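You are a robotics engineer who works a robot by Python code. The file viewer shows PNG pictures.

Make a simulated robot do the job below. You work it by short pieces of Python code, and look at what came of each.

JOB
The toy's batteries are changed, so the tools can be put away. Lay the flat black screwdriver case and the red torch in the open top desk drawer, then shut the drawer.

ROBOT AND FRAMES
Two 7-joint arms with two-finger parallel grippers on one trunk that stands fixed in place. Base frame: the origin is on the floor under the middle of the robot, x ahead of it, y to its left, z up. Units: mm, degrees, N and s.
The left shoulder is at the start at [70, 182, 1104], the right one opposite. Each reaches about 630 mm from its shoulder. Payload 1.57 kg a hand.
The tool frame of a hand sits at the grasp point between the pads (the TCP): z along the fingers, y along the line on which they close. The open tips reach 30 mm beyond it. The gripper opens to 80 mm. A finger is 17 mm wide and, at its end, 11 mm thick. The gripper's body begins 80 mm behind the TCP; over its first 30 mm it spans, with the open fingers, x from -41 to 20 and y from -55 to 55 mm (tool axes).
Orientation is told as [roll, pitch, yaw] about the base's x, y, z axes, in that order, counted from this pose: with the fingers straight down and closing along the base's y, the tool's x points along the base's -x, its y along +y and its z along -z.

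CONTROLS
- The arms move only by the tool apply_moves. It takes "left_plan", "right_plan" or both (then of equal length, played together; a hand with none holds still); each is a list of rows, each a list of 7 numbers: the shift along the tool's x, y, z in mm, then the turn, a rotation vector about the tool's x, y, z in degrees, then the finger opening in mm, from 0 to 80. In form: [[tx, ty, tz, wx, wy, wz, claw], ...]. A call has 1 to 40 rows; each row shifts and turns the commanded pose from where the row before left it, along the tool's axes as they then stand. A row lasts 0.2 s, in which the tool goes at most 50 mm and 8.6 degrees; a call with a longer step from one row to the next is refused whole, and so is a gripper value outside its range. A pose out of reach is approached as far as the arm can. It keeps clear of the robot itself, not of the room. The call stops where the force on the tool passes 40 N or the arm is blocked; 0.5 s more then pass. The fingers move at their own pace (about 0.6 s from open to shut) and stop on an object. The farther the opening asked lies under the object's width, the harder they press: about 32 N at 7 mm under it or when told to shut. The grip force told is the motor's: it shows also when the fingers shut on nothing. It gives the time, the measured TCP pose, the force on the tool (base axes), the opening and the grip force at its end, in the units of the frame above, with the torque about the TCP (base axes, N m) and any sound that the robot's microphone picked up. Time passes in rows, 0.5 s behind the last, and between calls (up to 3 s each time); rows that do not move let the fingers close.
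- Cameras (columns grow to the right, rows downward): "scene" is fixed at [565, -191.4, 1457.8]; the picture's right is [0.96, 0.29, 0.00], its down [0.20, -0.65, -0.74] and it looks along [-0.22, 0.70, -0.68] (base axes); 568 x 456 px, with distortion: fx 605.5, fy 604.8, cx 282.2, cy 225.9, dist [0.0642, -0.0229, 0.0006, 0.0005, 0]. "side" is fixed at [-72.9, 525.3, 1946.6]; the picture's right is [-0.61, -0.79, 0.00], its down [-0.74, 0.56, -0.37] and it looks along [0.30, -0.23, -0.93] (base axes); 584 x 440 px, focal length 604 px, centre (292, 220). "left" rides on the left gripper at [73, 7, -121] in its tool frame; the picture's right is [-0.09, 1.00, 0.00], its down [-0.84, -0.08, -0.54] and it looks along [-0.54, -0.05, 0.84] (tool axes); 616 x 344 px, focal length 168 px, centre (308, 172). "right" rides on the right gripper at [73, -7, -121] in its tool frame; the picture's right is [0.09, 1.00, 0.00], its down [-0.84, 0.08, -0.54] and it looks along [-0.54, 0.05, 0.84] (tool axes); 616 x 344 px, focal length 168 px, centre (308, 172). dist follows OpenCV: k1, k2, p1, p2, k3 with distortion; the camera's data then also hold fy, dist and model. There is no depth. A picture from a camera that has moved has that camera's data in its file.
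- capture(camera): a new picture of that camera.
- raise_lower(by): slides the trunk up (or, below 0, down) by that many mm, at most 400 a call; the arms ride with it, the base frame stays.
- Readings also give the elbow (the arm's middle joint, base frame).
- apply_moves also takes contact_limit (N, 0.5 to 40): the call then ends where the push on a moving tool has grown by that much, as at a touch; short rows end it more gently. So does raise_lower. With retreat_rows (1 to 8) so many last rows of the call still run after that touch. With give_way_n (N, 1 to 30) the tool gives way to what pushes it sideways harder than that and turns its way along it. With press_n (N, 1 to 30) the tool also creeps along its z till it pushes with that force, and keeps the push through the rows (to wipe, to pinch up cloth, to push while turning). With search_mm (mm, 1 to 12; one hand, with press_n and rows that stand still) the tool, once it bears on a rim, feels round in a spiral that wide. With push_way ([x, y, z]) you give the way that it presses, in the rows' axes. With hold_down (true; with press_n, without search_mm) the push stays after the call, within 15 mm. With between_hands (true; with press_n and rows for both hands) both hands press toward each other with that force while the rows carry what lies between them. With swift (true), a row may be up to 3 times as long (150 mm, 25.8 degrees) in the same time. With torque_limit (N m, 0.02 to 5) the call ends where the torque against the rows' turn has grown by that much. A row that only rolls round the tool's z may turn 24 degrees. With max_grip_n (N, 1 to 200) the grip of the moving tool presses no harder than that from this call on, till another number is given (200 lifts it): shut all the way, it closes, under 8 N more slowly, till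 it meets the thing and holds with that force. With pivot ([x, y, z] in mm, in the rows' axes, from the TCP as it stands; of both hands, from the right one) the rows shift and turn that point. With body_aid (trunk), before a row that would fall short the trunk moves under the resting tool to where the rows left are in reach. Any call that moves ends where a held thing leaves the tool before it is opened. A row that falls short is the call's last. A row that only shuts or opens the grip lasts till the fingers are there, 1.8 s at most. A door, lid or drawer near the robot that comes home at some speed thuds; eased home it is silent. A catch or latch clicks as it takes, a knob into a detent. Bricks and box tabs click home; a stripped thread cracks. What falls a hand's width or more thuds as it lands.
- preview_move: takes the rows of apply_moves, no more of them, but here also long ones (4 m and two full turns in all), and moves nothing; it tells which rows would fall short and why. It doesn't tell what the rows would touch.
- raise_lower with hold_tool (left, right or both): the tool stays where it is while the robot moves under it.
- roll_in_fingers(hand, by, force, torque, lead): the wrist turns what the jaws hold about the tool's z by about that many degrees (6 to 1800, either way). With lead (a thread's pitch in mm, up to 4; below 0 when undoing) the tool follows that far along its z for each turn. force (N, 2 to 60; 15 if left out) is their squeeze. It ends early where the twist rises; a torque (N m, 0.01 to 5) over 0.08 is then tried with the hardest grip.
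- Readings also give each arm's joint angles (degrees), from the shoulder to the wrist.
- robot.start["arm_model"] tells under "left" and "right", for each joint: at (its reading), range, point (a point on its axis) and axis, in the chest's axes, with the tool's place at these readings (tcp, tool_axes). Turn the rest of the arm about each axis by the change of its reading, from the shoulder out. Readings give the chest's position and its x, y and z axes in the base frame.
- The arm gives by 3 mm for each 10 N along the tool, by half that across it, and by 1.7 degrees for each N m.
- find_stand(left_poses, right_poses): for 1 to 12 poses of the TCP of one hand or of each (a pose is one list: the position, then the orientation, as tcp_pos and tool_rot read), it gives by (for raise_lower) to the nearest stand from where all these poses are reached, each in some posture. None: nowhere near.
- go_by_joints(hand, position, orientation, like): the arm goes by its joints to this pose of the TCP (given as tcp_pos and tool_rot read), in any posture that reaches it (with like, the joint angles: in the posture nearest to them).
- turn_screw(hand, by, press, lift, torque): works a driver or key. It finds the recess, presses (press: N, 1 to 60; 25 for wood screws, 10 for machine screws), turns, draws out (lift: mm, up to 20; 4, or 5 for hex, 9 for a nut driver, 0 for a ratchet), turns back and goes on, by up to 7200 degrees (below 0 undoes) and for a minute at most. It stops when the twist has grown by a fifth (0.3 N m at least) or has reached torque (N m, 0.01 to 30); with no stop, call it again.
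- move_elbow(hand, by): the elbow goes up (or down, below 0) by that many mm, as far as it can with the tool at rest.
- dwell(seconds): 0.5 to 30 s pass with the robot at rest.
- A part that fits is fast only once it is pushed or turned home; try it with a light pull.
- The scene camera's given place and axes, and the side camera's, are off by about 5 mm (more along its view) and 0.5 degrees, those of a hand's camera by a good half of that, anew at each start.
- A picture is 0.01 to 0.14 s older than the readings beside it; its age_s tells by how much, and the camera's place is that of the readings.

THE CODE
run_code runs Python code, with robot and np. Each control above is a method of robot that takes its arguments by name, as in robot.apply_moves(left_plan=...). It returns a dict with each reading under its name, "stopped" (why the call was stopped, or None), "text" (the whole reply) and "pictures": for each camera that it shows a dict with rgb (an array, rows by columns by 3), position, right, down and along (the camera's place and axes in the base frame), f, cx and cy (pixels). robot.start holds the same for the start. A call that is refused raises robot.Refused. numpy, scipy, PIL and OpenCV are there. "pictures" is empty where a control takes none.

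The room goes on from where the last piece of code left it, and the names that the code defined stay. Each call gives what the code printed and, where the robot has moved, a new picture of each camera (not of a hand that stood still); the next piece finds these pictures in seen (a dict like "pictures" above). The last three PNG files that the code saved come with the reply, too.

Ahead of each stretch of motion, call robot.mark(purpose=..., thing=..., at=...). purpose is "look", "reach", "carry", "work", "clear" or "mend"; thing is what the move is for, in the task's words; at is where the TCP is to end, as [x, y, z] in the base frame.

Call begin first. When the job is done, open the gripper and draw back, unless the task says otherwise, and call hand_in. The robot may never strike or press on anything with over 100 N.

Request:
begin()

```text
The code runs in /workdir/runs/start0.
clock: 0.0
left_tcp_pos: [272.9, 298.5, 968.3]
left_tool_rot: [0.0, 0.0, -0.1]
left_ft_force: [-0.1, 0.0, -0.6]
left_wrist_torque: [-0.03, 0.0, -0.01]
left_width: 79.7
left_grip_force: 0.0
left_joint angles: [48.6, 80.2, -23.3, 122.1, 98.4, -115.2, 39.9]
left_elbow: [119.3, 395.4, 1087.1]
right_tcp_pos: [327.6, 38.2, 1002.2]
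right_tool_rot: [-0.1, 0.1, 0.1]
right_ft_force: [-0.1, 0.2, 0.3]
right_wrist_torque: [0.05, -0.01, -0.04]
right_width: 79.8
right_grip_force: 0.1
right_joint angles: [100.1, -2.2, -73.1, 79.2, -82.8, 107.8, -96.0]
right_elbow: [285.0, -151.2, 1146.8]
trunk travel left (down, up): [-742.0, 198.0]
chest position: [2.4, 1.3, 1104.8]
chest axes: [[1.0, 0.0004, -0.0022], [-0.0004, 1.0, -0.0019], [0.0022, 0.0019, 1.0]]
at 0 s; pictures: scene, right, left, side
```

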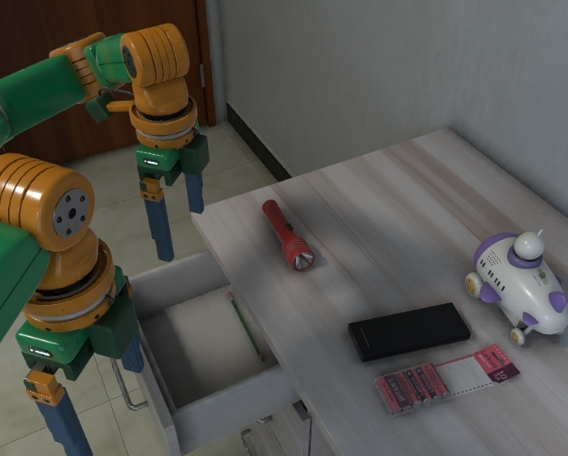

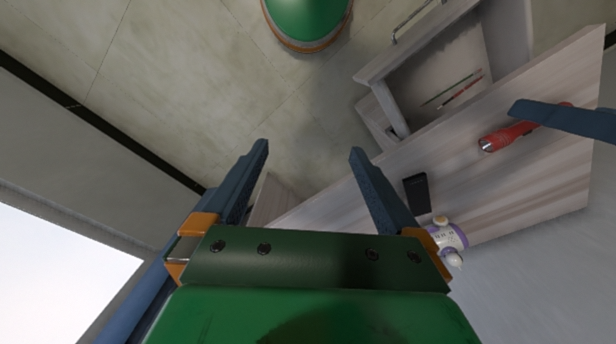

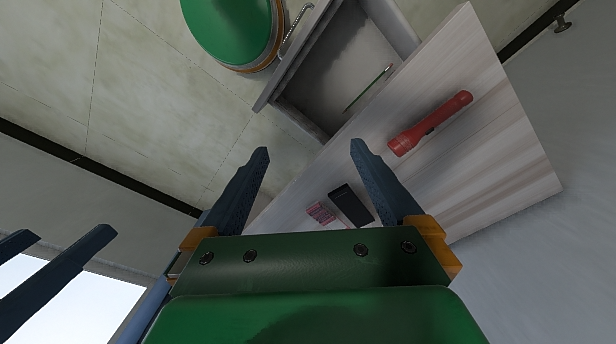

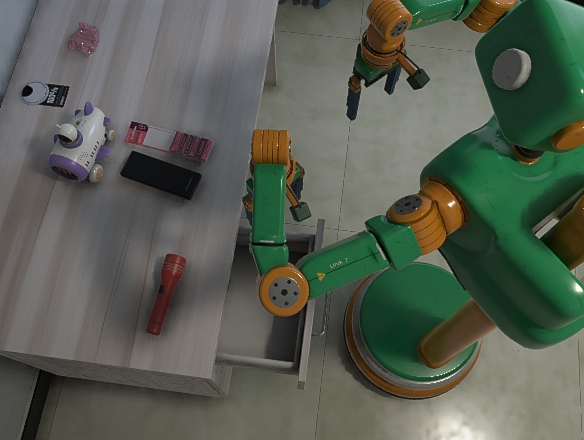

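```python
import cv2, json
from PIL import Image
S=robot.start
print(S.keys())
for k,p in S['pictures'].items():
    print(k,{a:(b if a!='rgb' else b.shape) for a,b in p.items()})
print(S['arm_model'])
def up(p,name,box=None,s=3):
    im=p['rgb']
    if box is not None:
        im=im[box[1]:box[3],box[0]:box[2]]
    im=cv2.resize(im,None,fx=s,fy=s,interpolation=cv2.INTER_CUBIC)
    Image.fromarray(im).save(name)
P0=S['pictures']
up(P0['scene'],'a.png');up(P0['side'],'b.png');up(P0['left'],'c.png')
```

```text
dict_keys(['stopped', 'text', 'clock', 'left_tcp_pos', 'left_tool_rot', 'left_ft_force', 'left_wrist_torque', 'left_width', 'left_grip_force', 'left_joint angles', 'left_elbow', 'right_tcp_pos', 'right_tool_rot', 'right_ft_force', 'right_wrist_torque', 'right_width', 'right_grip_force', 'right_joint angles', 'right_elbow', 'trunk travel left (down, up)', 'chest position', 'chest axes', 'pictures', 'arm_model'])
scene {'position': array([ 565. , -191.4, 1457.8]), 'right': array([0.9559, 0.2936, 0.    ]), 'down': array([ 0.1988, -0.6472, -0.7359]), 'along': array([-0.2161,  0.7035, -0.677 ]), 'f': 605.5, 'cx': 282.2, 'cy': 225.9, 'fy': 604.8, 'dist': array([ 0.0642, -0.0229,  0.0006,  0.0005,  0.    ]), 'model': 'radial', 'age_s': 0.126, 'rgb': (456, 568, 3)}
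right {'position': array([ 256.2,   29.8, 1124.1]), 'right': array([-9.310e-02,  9.957e-01, -8.000e-04]), 'down': array([0.8369, 0.0787, 0.5416]), 'along': array([ 0.5394,  0.0497, -0.8405]), 'f': 167.9, 'cx': 308.0, 'cy': 172.0, 'age_s': 0.101, 'rgb': (344, 616, 3)}
left {'position': array([ 200.6,  306.4, 1088.2]), 'right': array([ 9.290e-02,  9.957e-01, -4.000e-04]), 'down': array([ 0.8383, -0.0779,  0.5396]), 'along': array([ 0.5372, -0.0505, -0.842 ]), 'f': 167.9, 'cx': 308.0, 'cy': 172.0, 'age_s': 0.106, 'rgb': (344, 616, 3)}
side {'position': array([ -72.9,  525.3, 1946.6]), 'right': array([-0.6084, -0.7936,  0.    ]), 'down': array([-0.7366,  0.5647, -0.3721]), 'along': array([ 0.2953, -0.2264, -0.9282]), 'f': 604.4, 'cx': 292.0, 'cy': 220.0, 'age_s': 0.104, 'rgb': (440, 584, 3)}
{'left': {'at': [48.64, 80.22, -23.32, 122.1, 98.39, -115.15, 39.85], 'range': [[-66.0, 170.0], [-23.0, 147.0], [-147.0, 147.0], [2.0, 144.0], [-164.0, 164.0], [-115.0, 115.0], [-172.0, 172.0]], 'point': [[67.6, 127.7, 0.2], [67.6, 179.9, 0.3], [76.0, 244.5, -6.9], [115.6, 393.7, -14.0], [173.5, 374.0, 16.5], [268.5, 294.3, 74.8], [268.7, 294.5, 19.8]], 'axis': [[0.0, -1.0, -0.0019], [0.6592, -0.0014, 0.752], [-0.1277, -0.9857, 0.1101], [0.4196, -0.1543, -0.8945], [-0.6934, 0.5815, -0.4255], [-0.6408, -0.7677, -0.005], [-0.0036, -0.0034, 1.0]], 'slides': [False, False, False, False, False, False, False], 'tcp': [269.3, 295.0, -135.2], 'tool_axes': [[-1.0, 0.0, -0.0036], [0.0, 1.0, 0.0034], [0.0036, 0.0034, -1.0]]}, 'right': {'at': [100.08, -2.15, -73.12, 79.25, -82.84, 107.84, -96.02], 'range': [[-66.0, 170.0], [-23.0, 147.0], [-147.0, 147.0], [2.0, 144.0], [-164.0, 164.0], [-115.0, 115.0], [-172.0, 172.0]], 'point': [[67.6, -131.9, -0.3], [67.6, -184.1, -0.4], [132.0, -181.7, 11.2], [280.4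, -154.6, 44.6], [308.8, -96.8, 67.3], [322.2, 32.9, 109.7], [322.4, 33.0, 54.7]], 'axis': [[0.0, -1.0, -0.0019], [0.1772, 0.0019, -0.9842], [0.9835, 0.0372, 0.1772], [-0.1589, -0.2919, 0.9432], [0.0982, 0.9459, 0.3093], [-0.9945, 0.1043, -0.0031], [0.0034, 0.0028, -1.0]], 'slides': [False, False, False, False, False, False, False], 'tcp': [323.0, 33.5, -100.3], 'tool_axes': [[-1.0, -0.0005, -0.0034], [-0.0005, 1.0, 0.0028], [0.0034, 0.0028, -1.0]]}}
at 0 s; pictures: a.png, b.png, c.png
```

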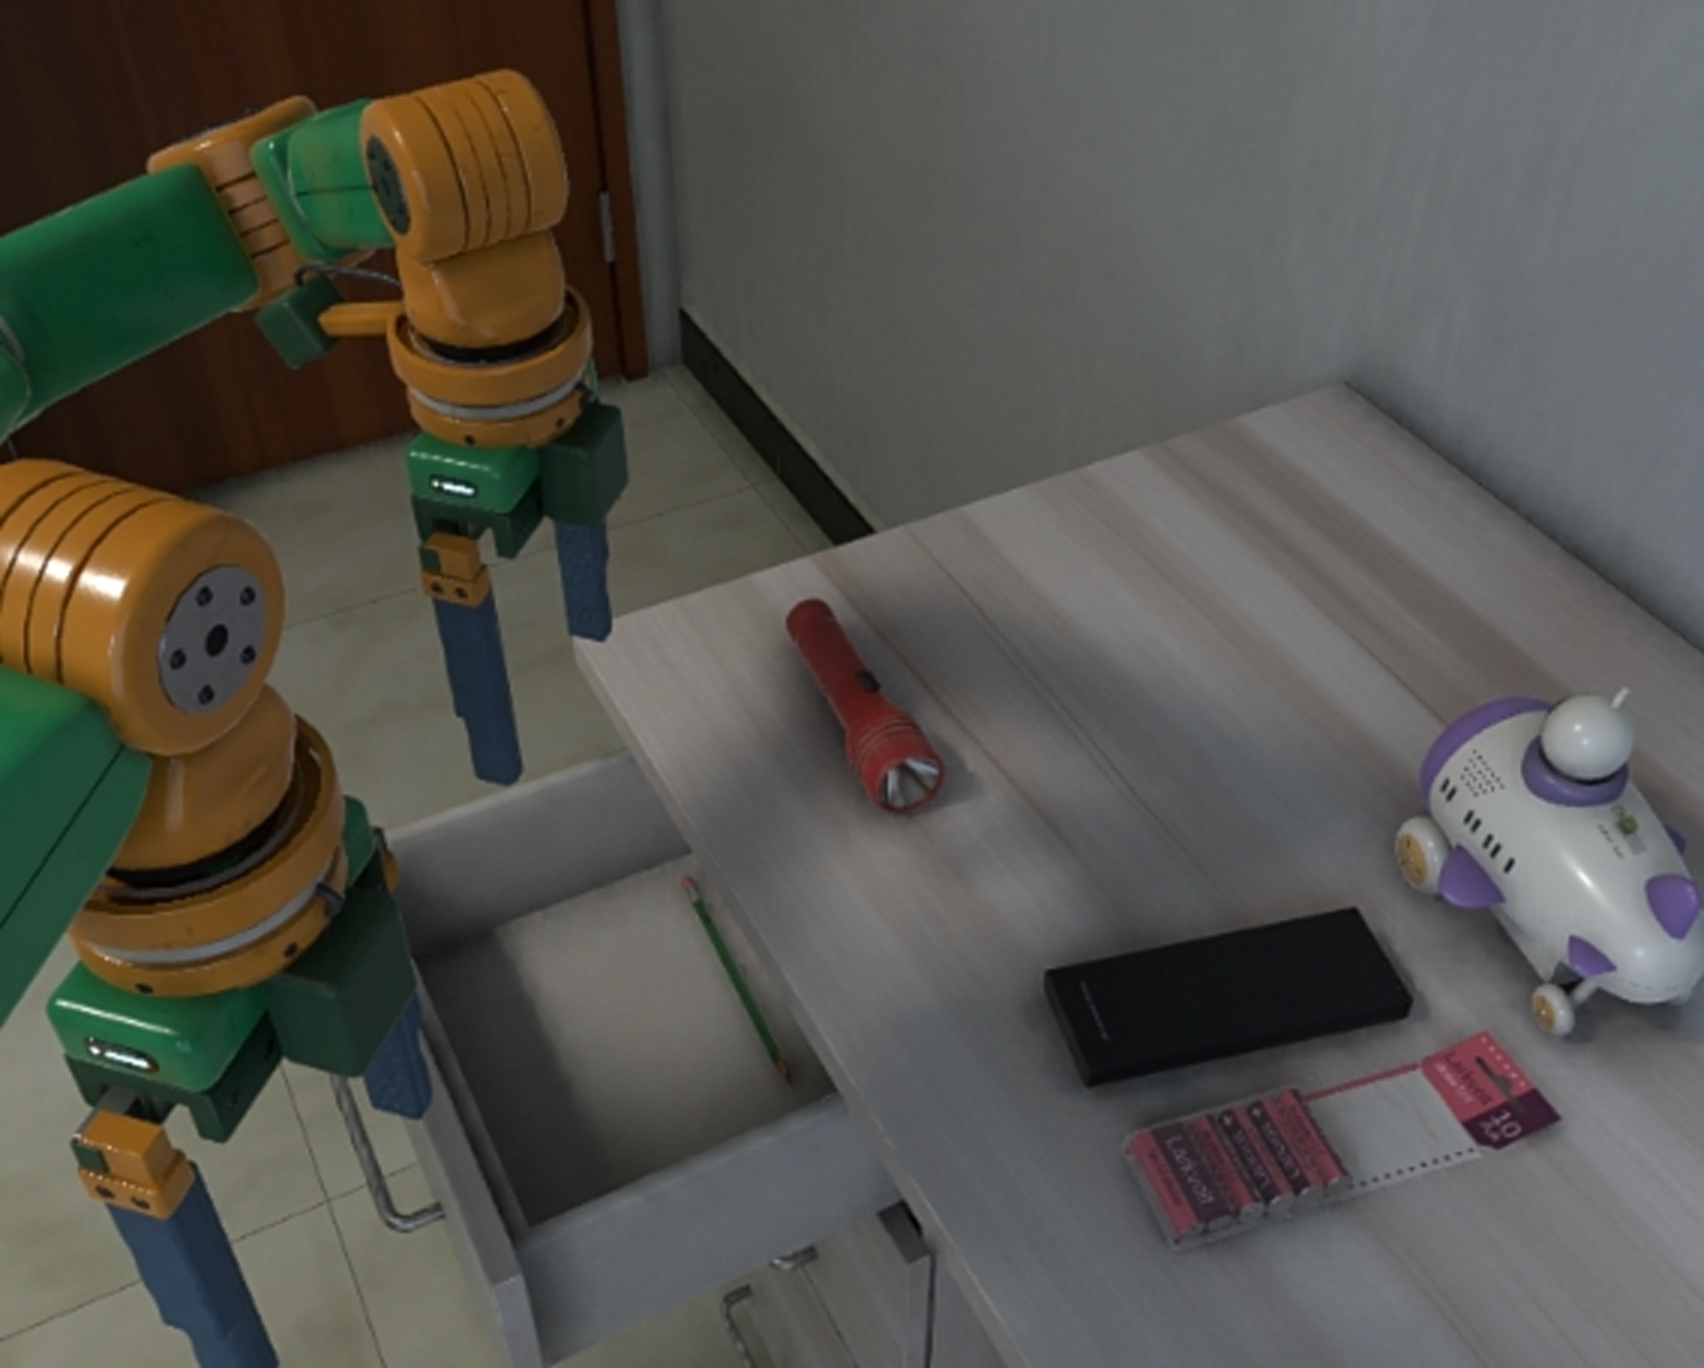

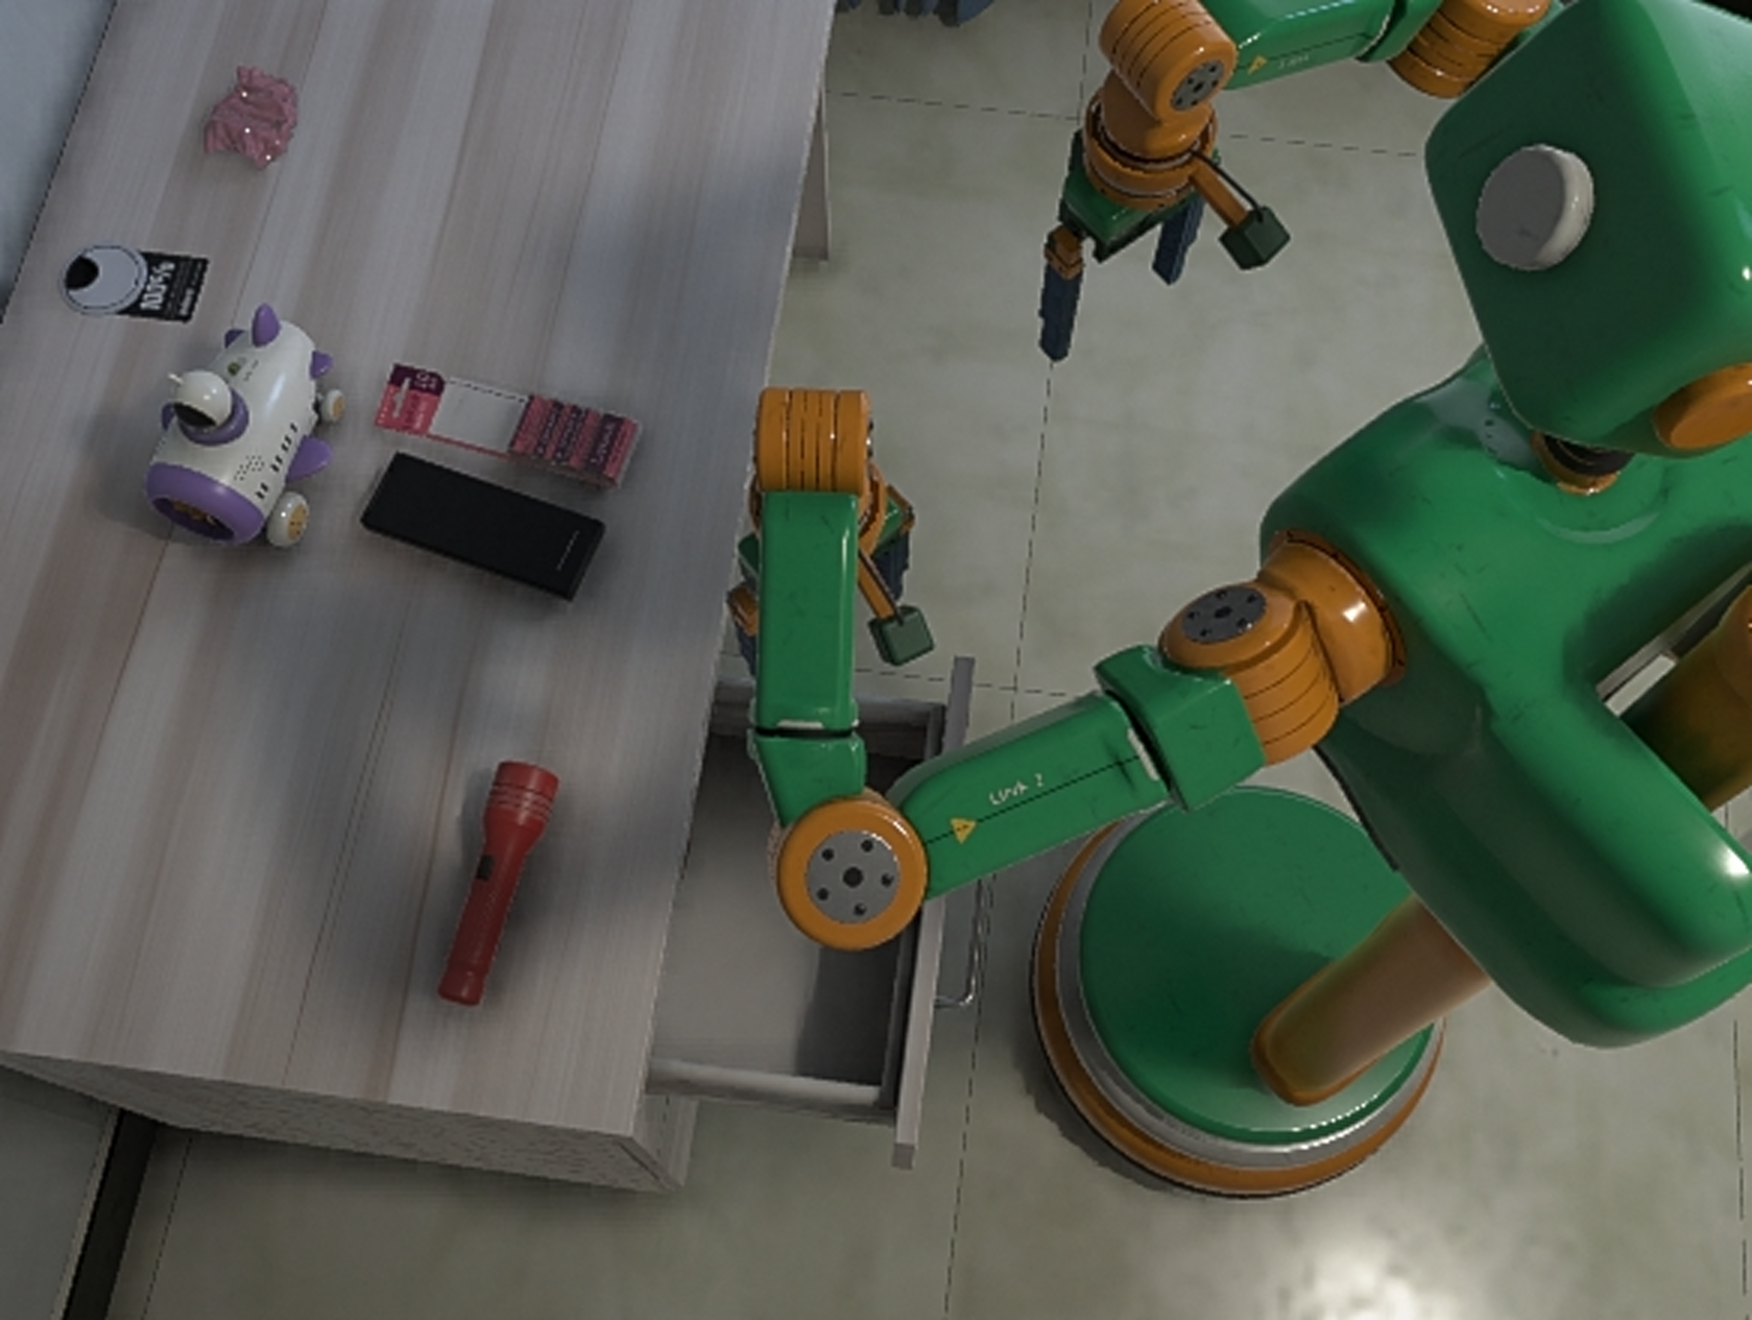

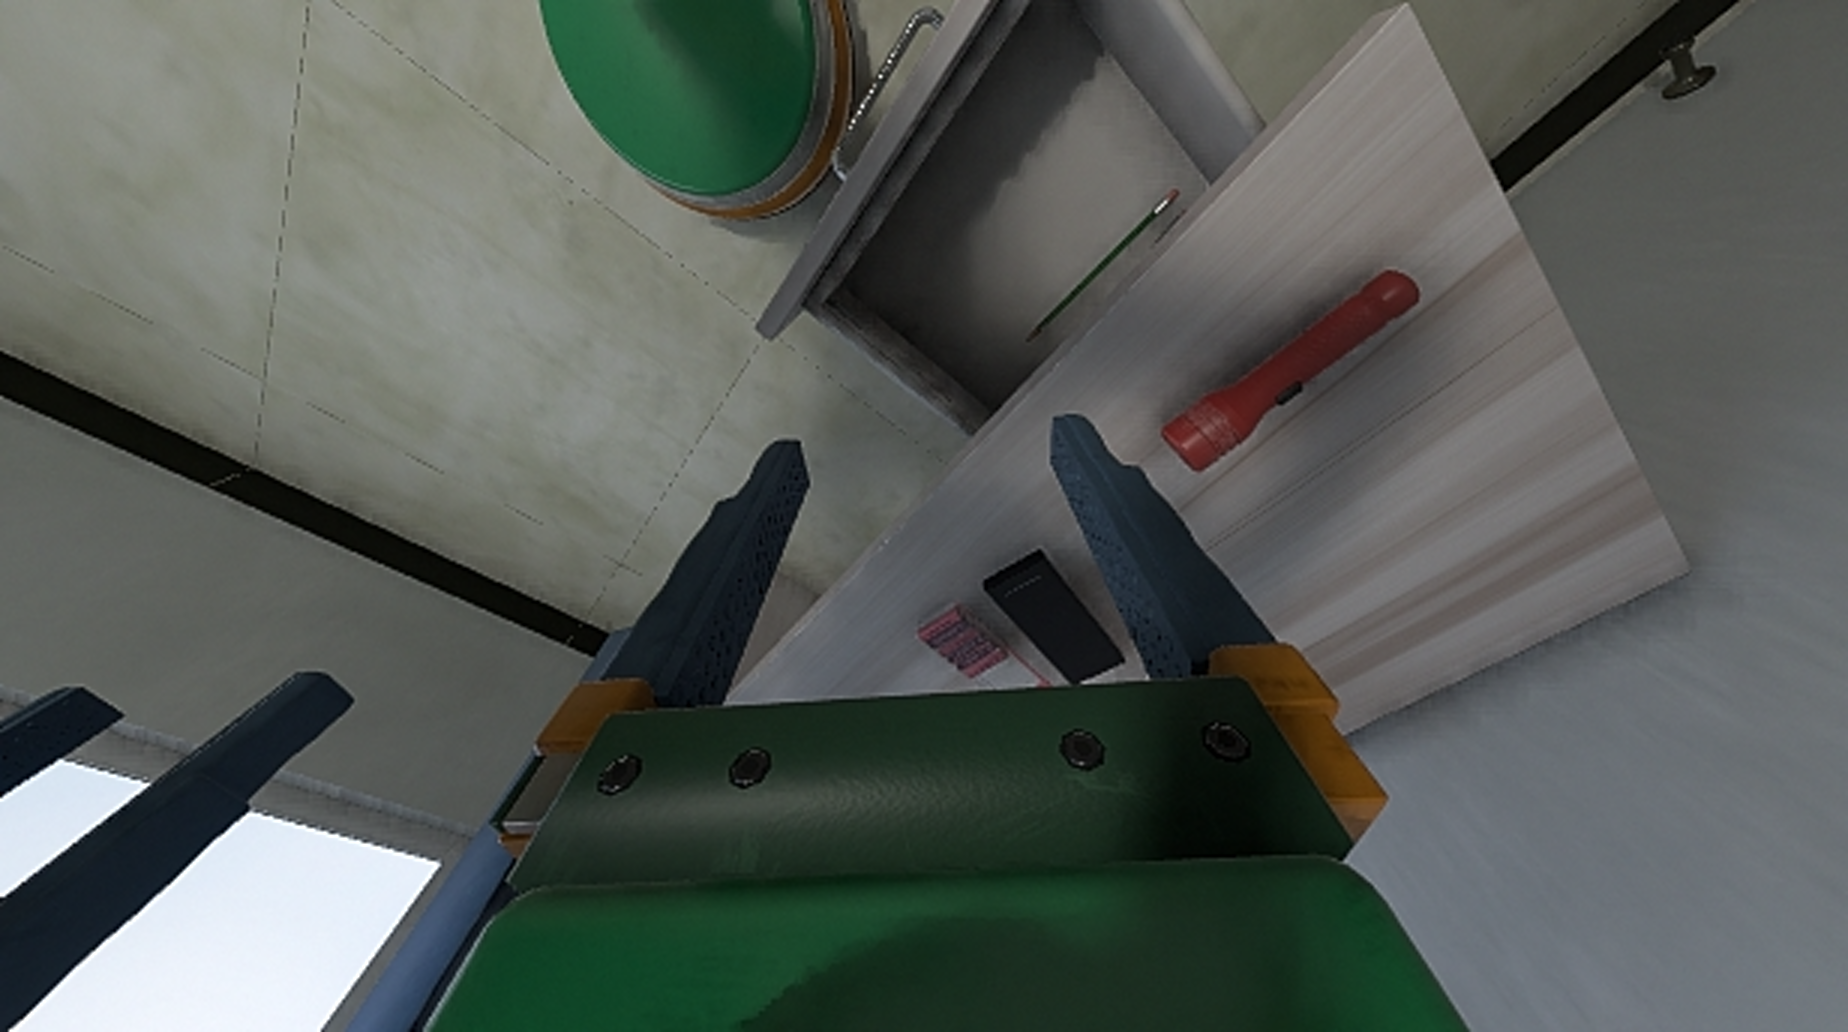

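```python
def upg(p,name,box,s=8,gamma=0.7,step=10):
    im=p['rgb'][box[1]:box[3],box[0]:box[2]]
    im=(255*(im/255.)**gamma).astype(np.uint8)
    im=cv2.resize(im,None,fx=s,fy=s,interpolation=cv2.INTER_CUBIC).copy()
    for x in range((box[0]//step+1)*step,box[2],step):
        X=(x-box[0])*s
        cv2.line(im,(X,0),(X,10),(255,255,0),1);cv2.putText(im,str(x),(X-12,22),0,0.4,(255,255,0),1)
    for y in range((box[1]//step+1)*step,box[3],step):
        Y=(y-box[1])*s
        cv2.line(im,(0,Y),(10,Y),(255,255,0),1);cv2.putText(im,str(y),(12,Y+4),0,0.4,(255,255,0),1)
    Image.fromarray(im).save(name)
upg(P0['right'],'a.png',(330,0,616,280),5)
upg(P0['scene'],'b.png',(100,180,340,456),6)
upg(P0['left'],'c.png',(230,0,500,250),6)
```

```text
at 0 s; pictures: a.png, b.png, c.png
```

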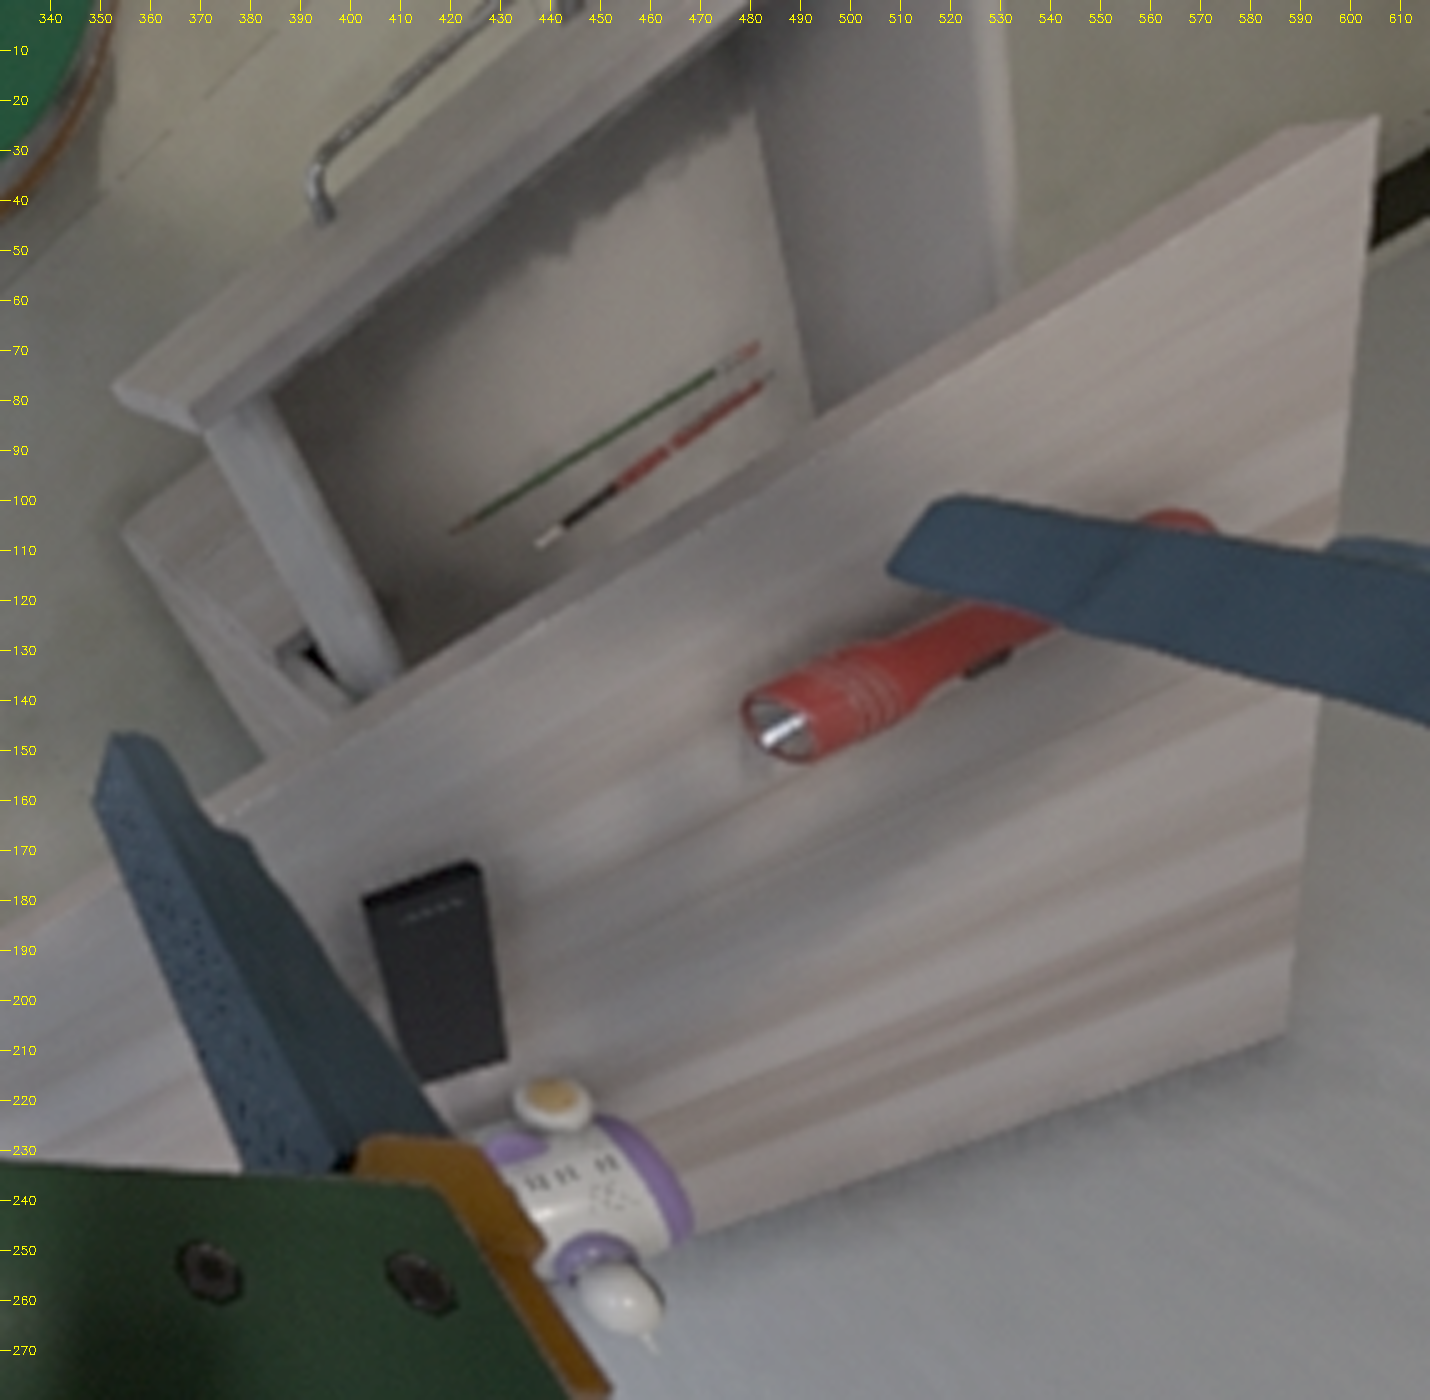

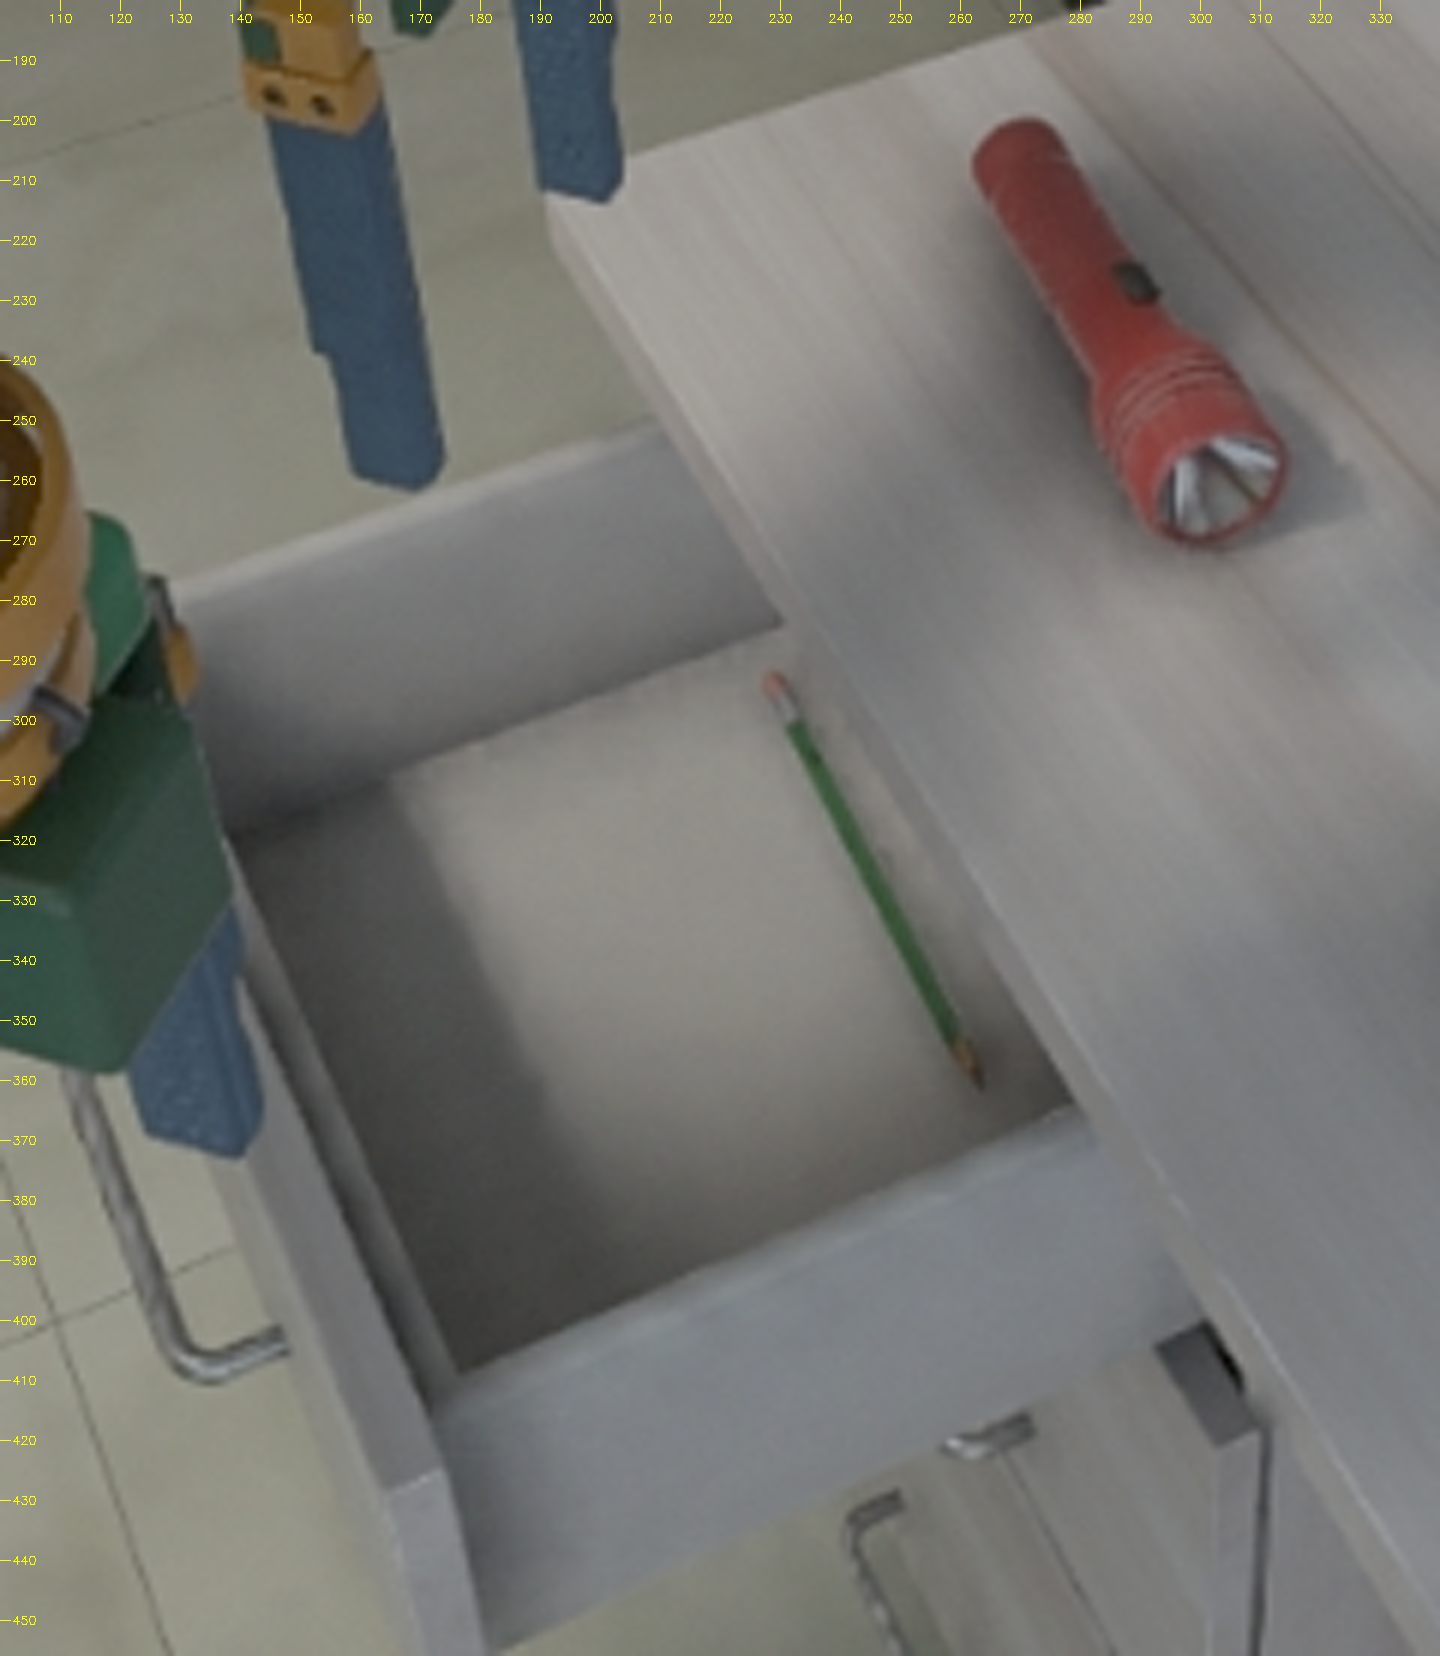

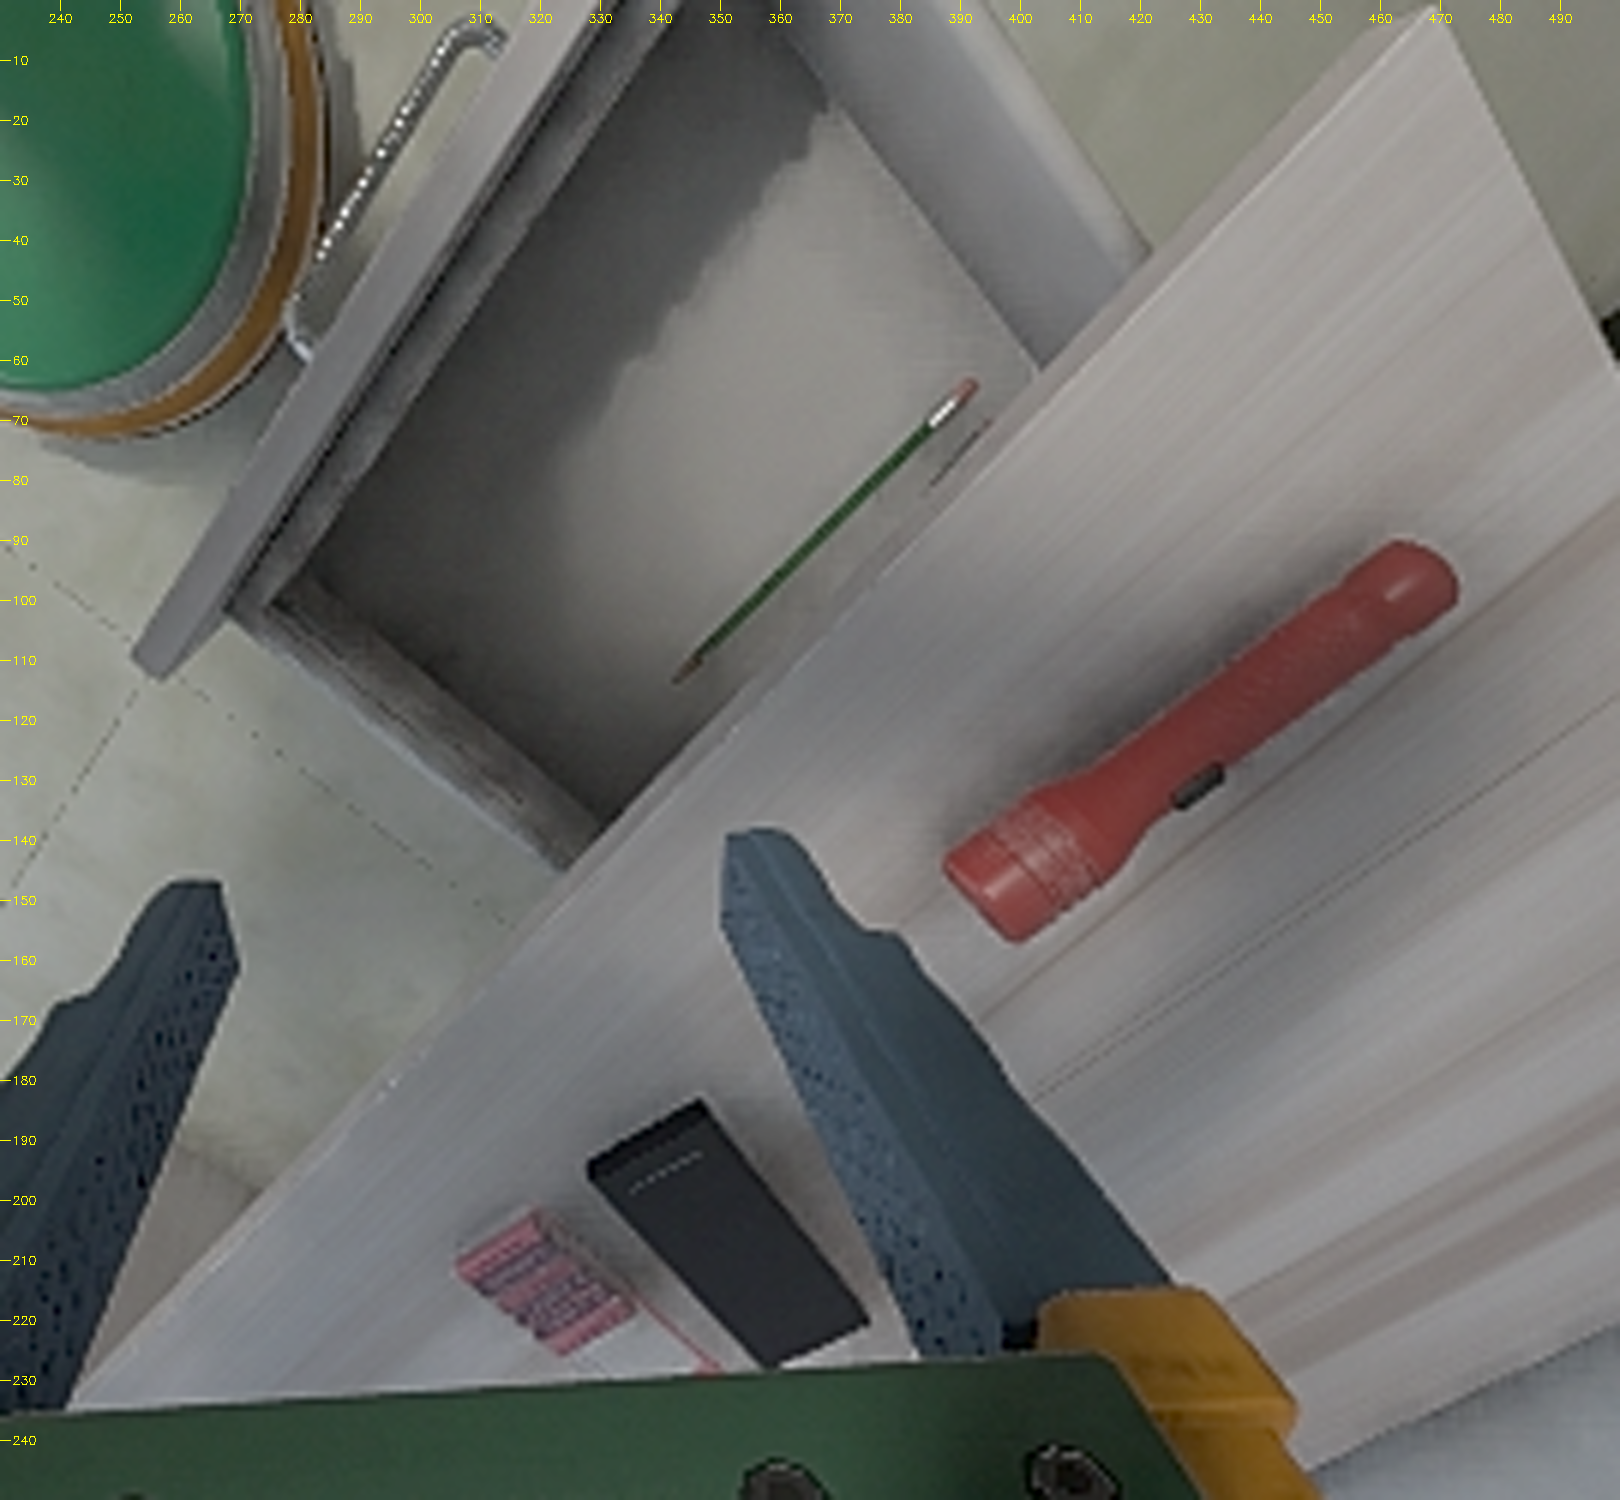

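```python
upg(P0['side'],'a.png',(100,100,260,350),6)
upg(P0['side'],'b.png',(190,200,350,410),7)
upg(P0['scene'],'c.png',(330,270,540,430),7)
```

```text
at 0 s; pictures: a.png, b.png, c.png
```

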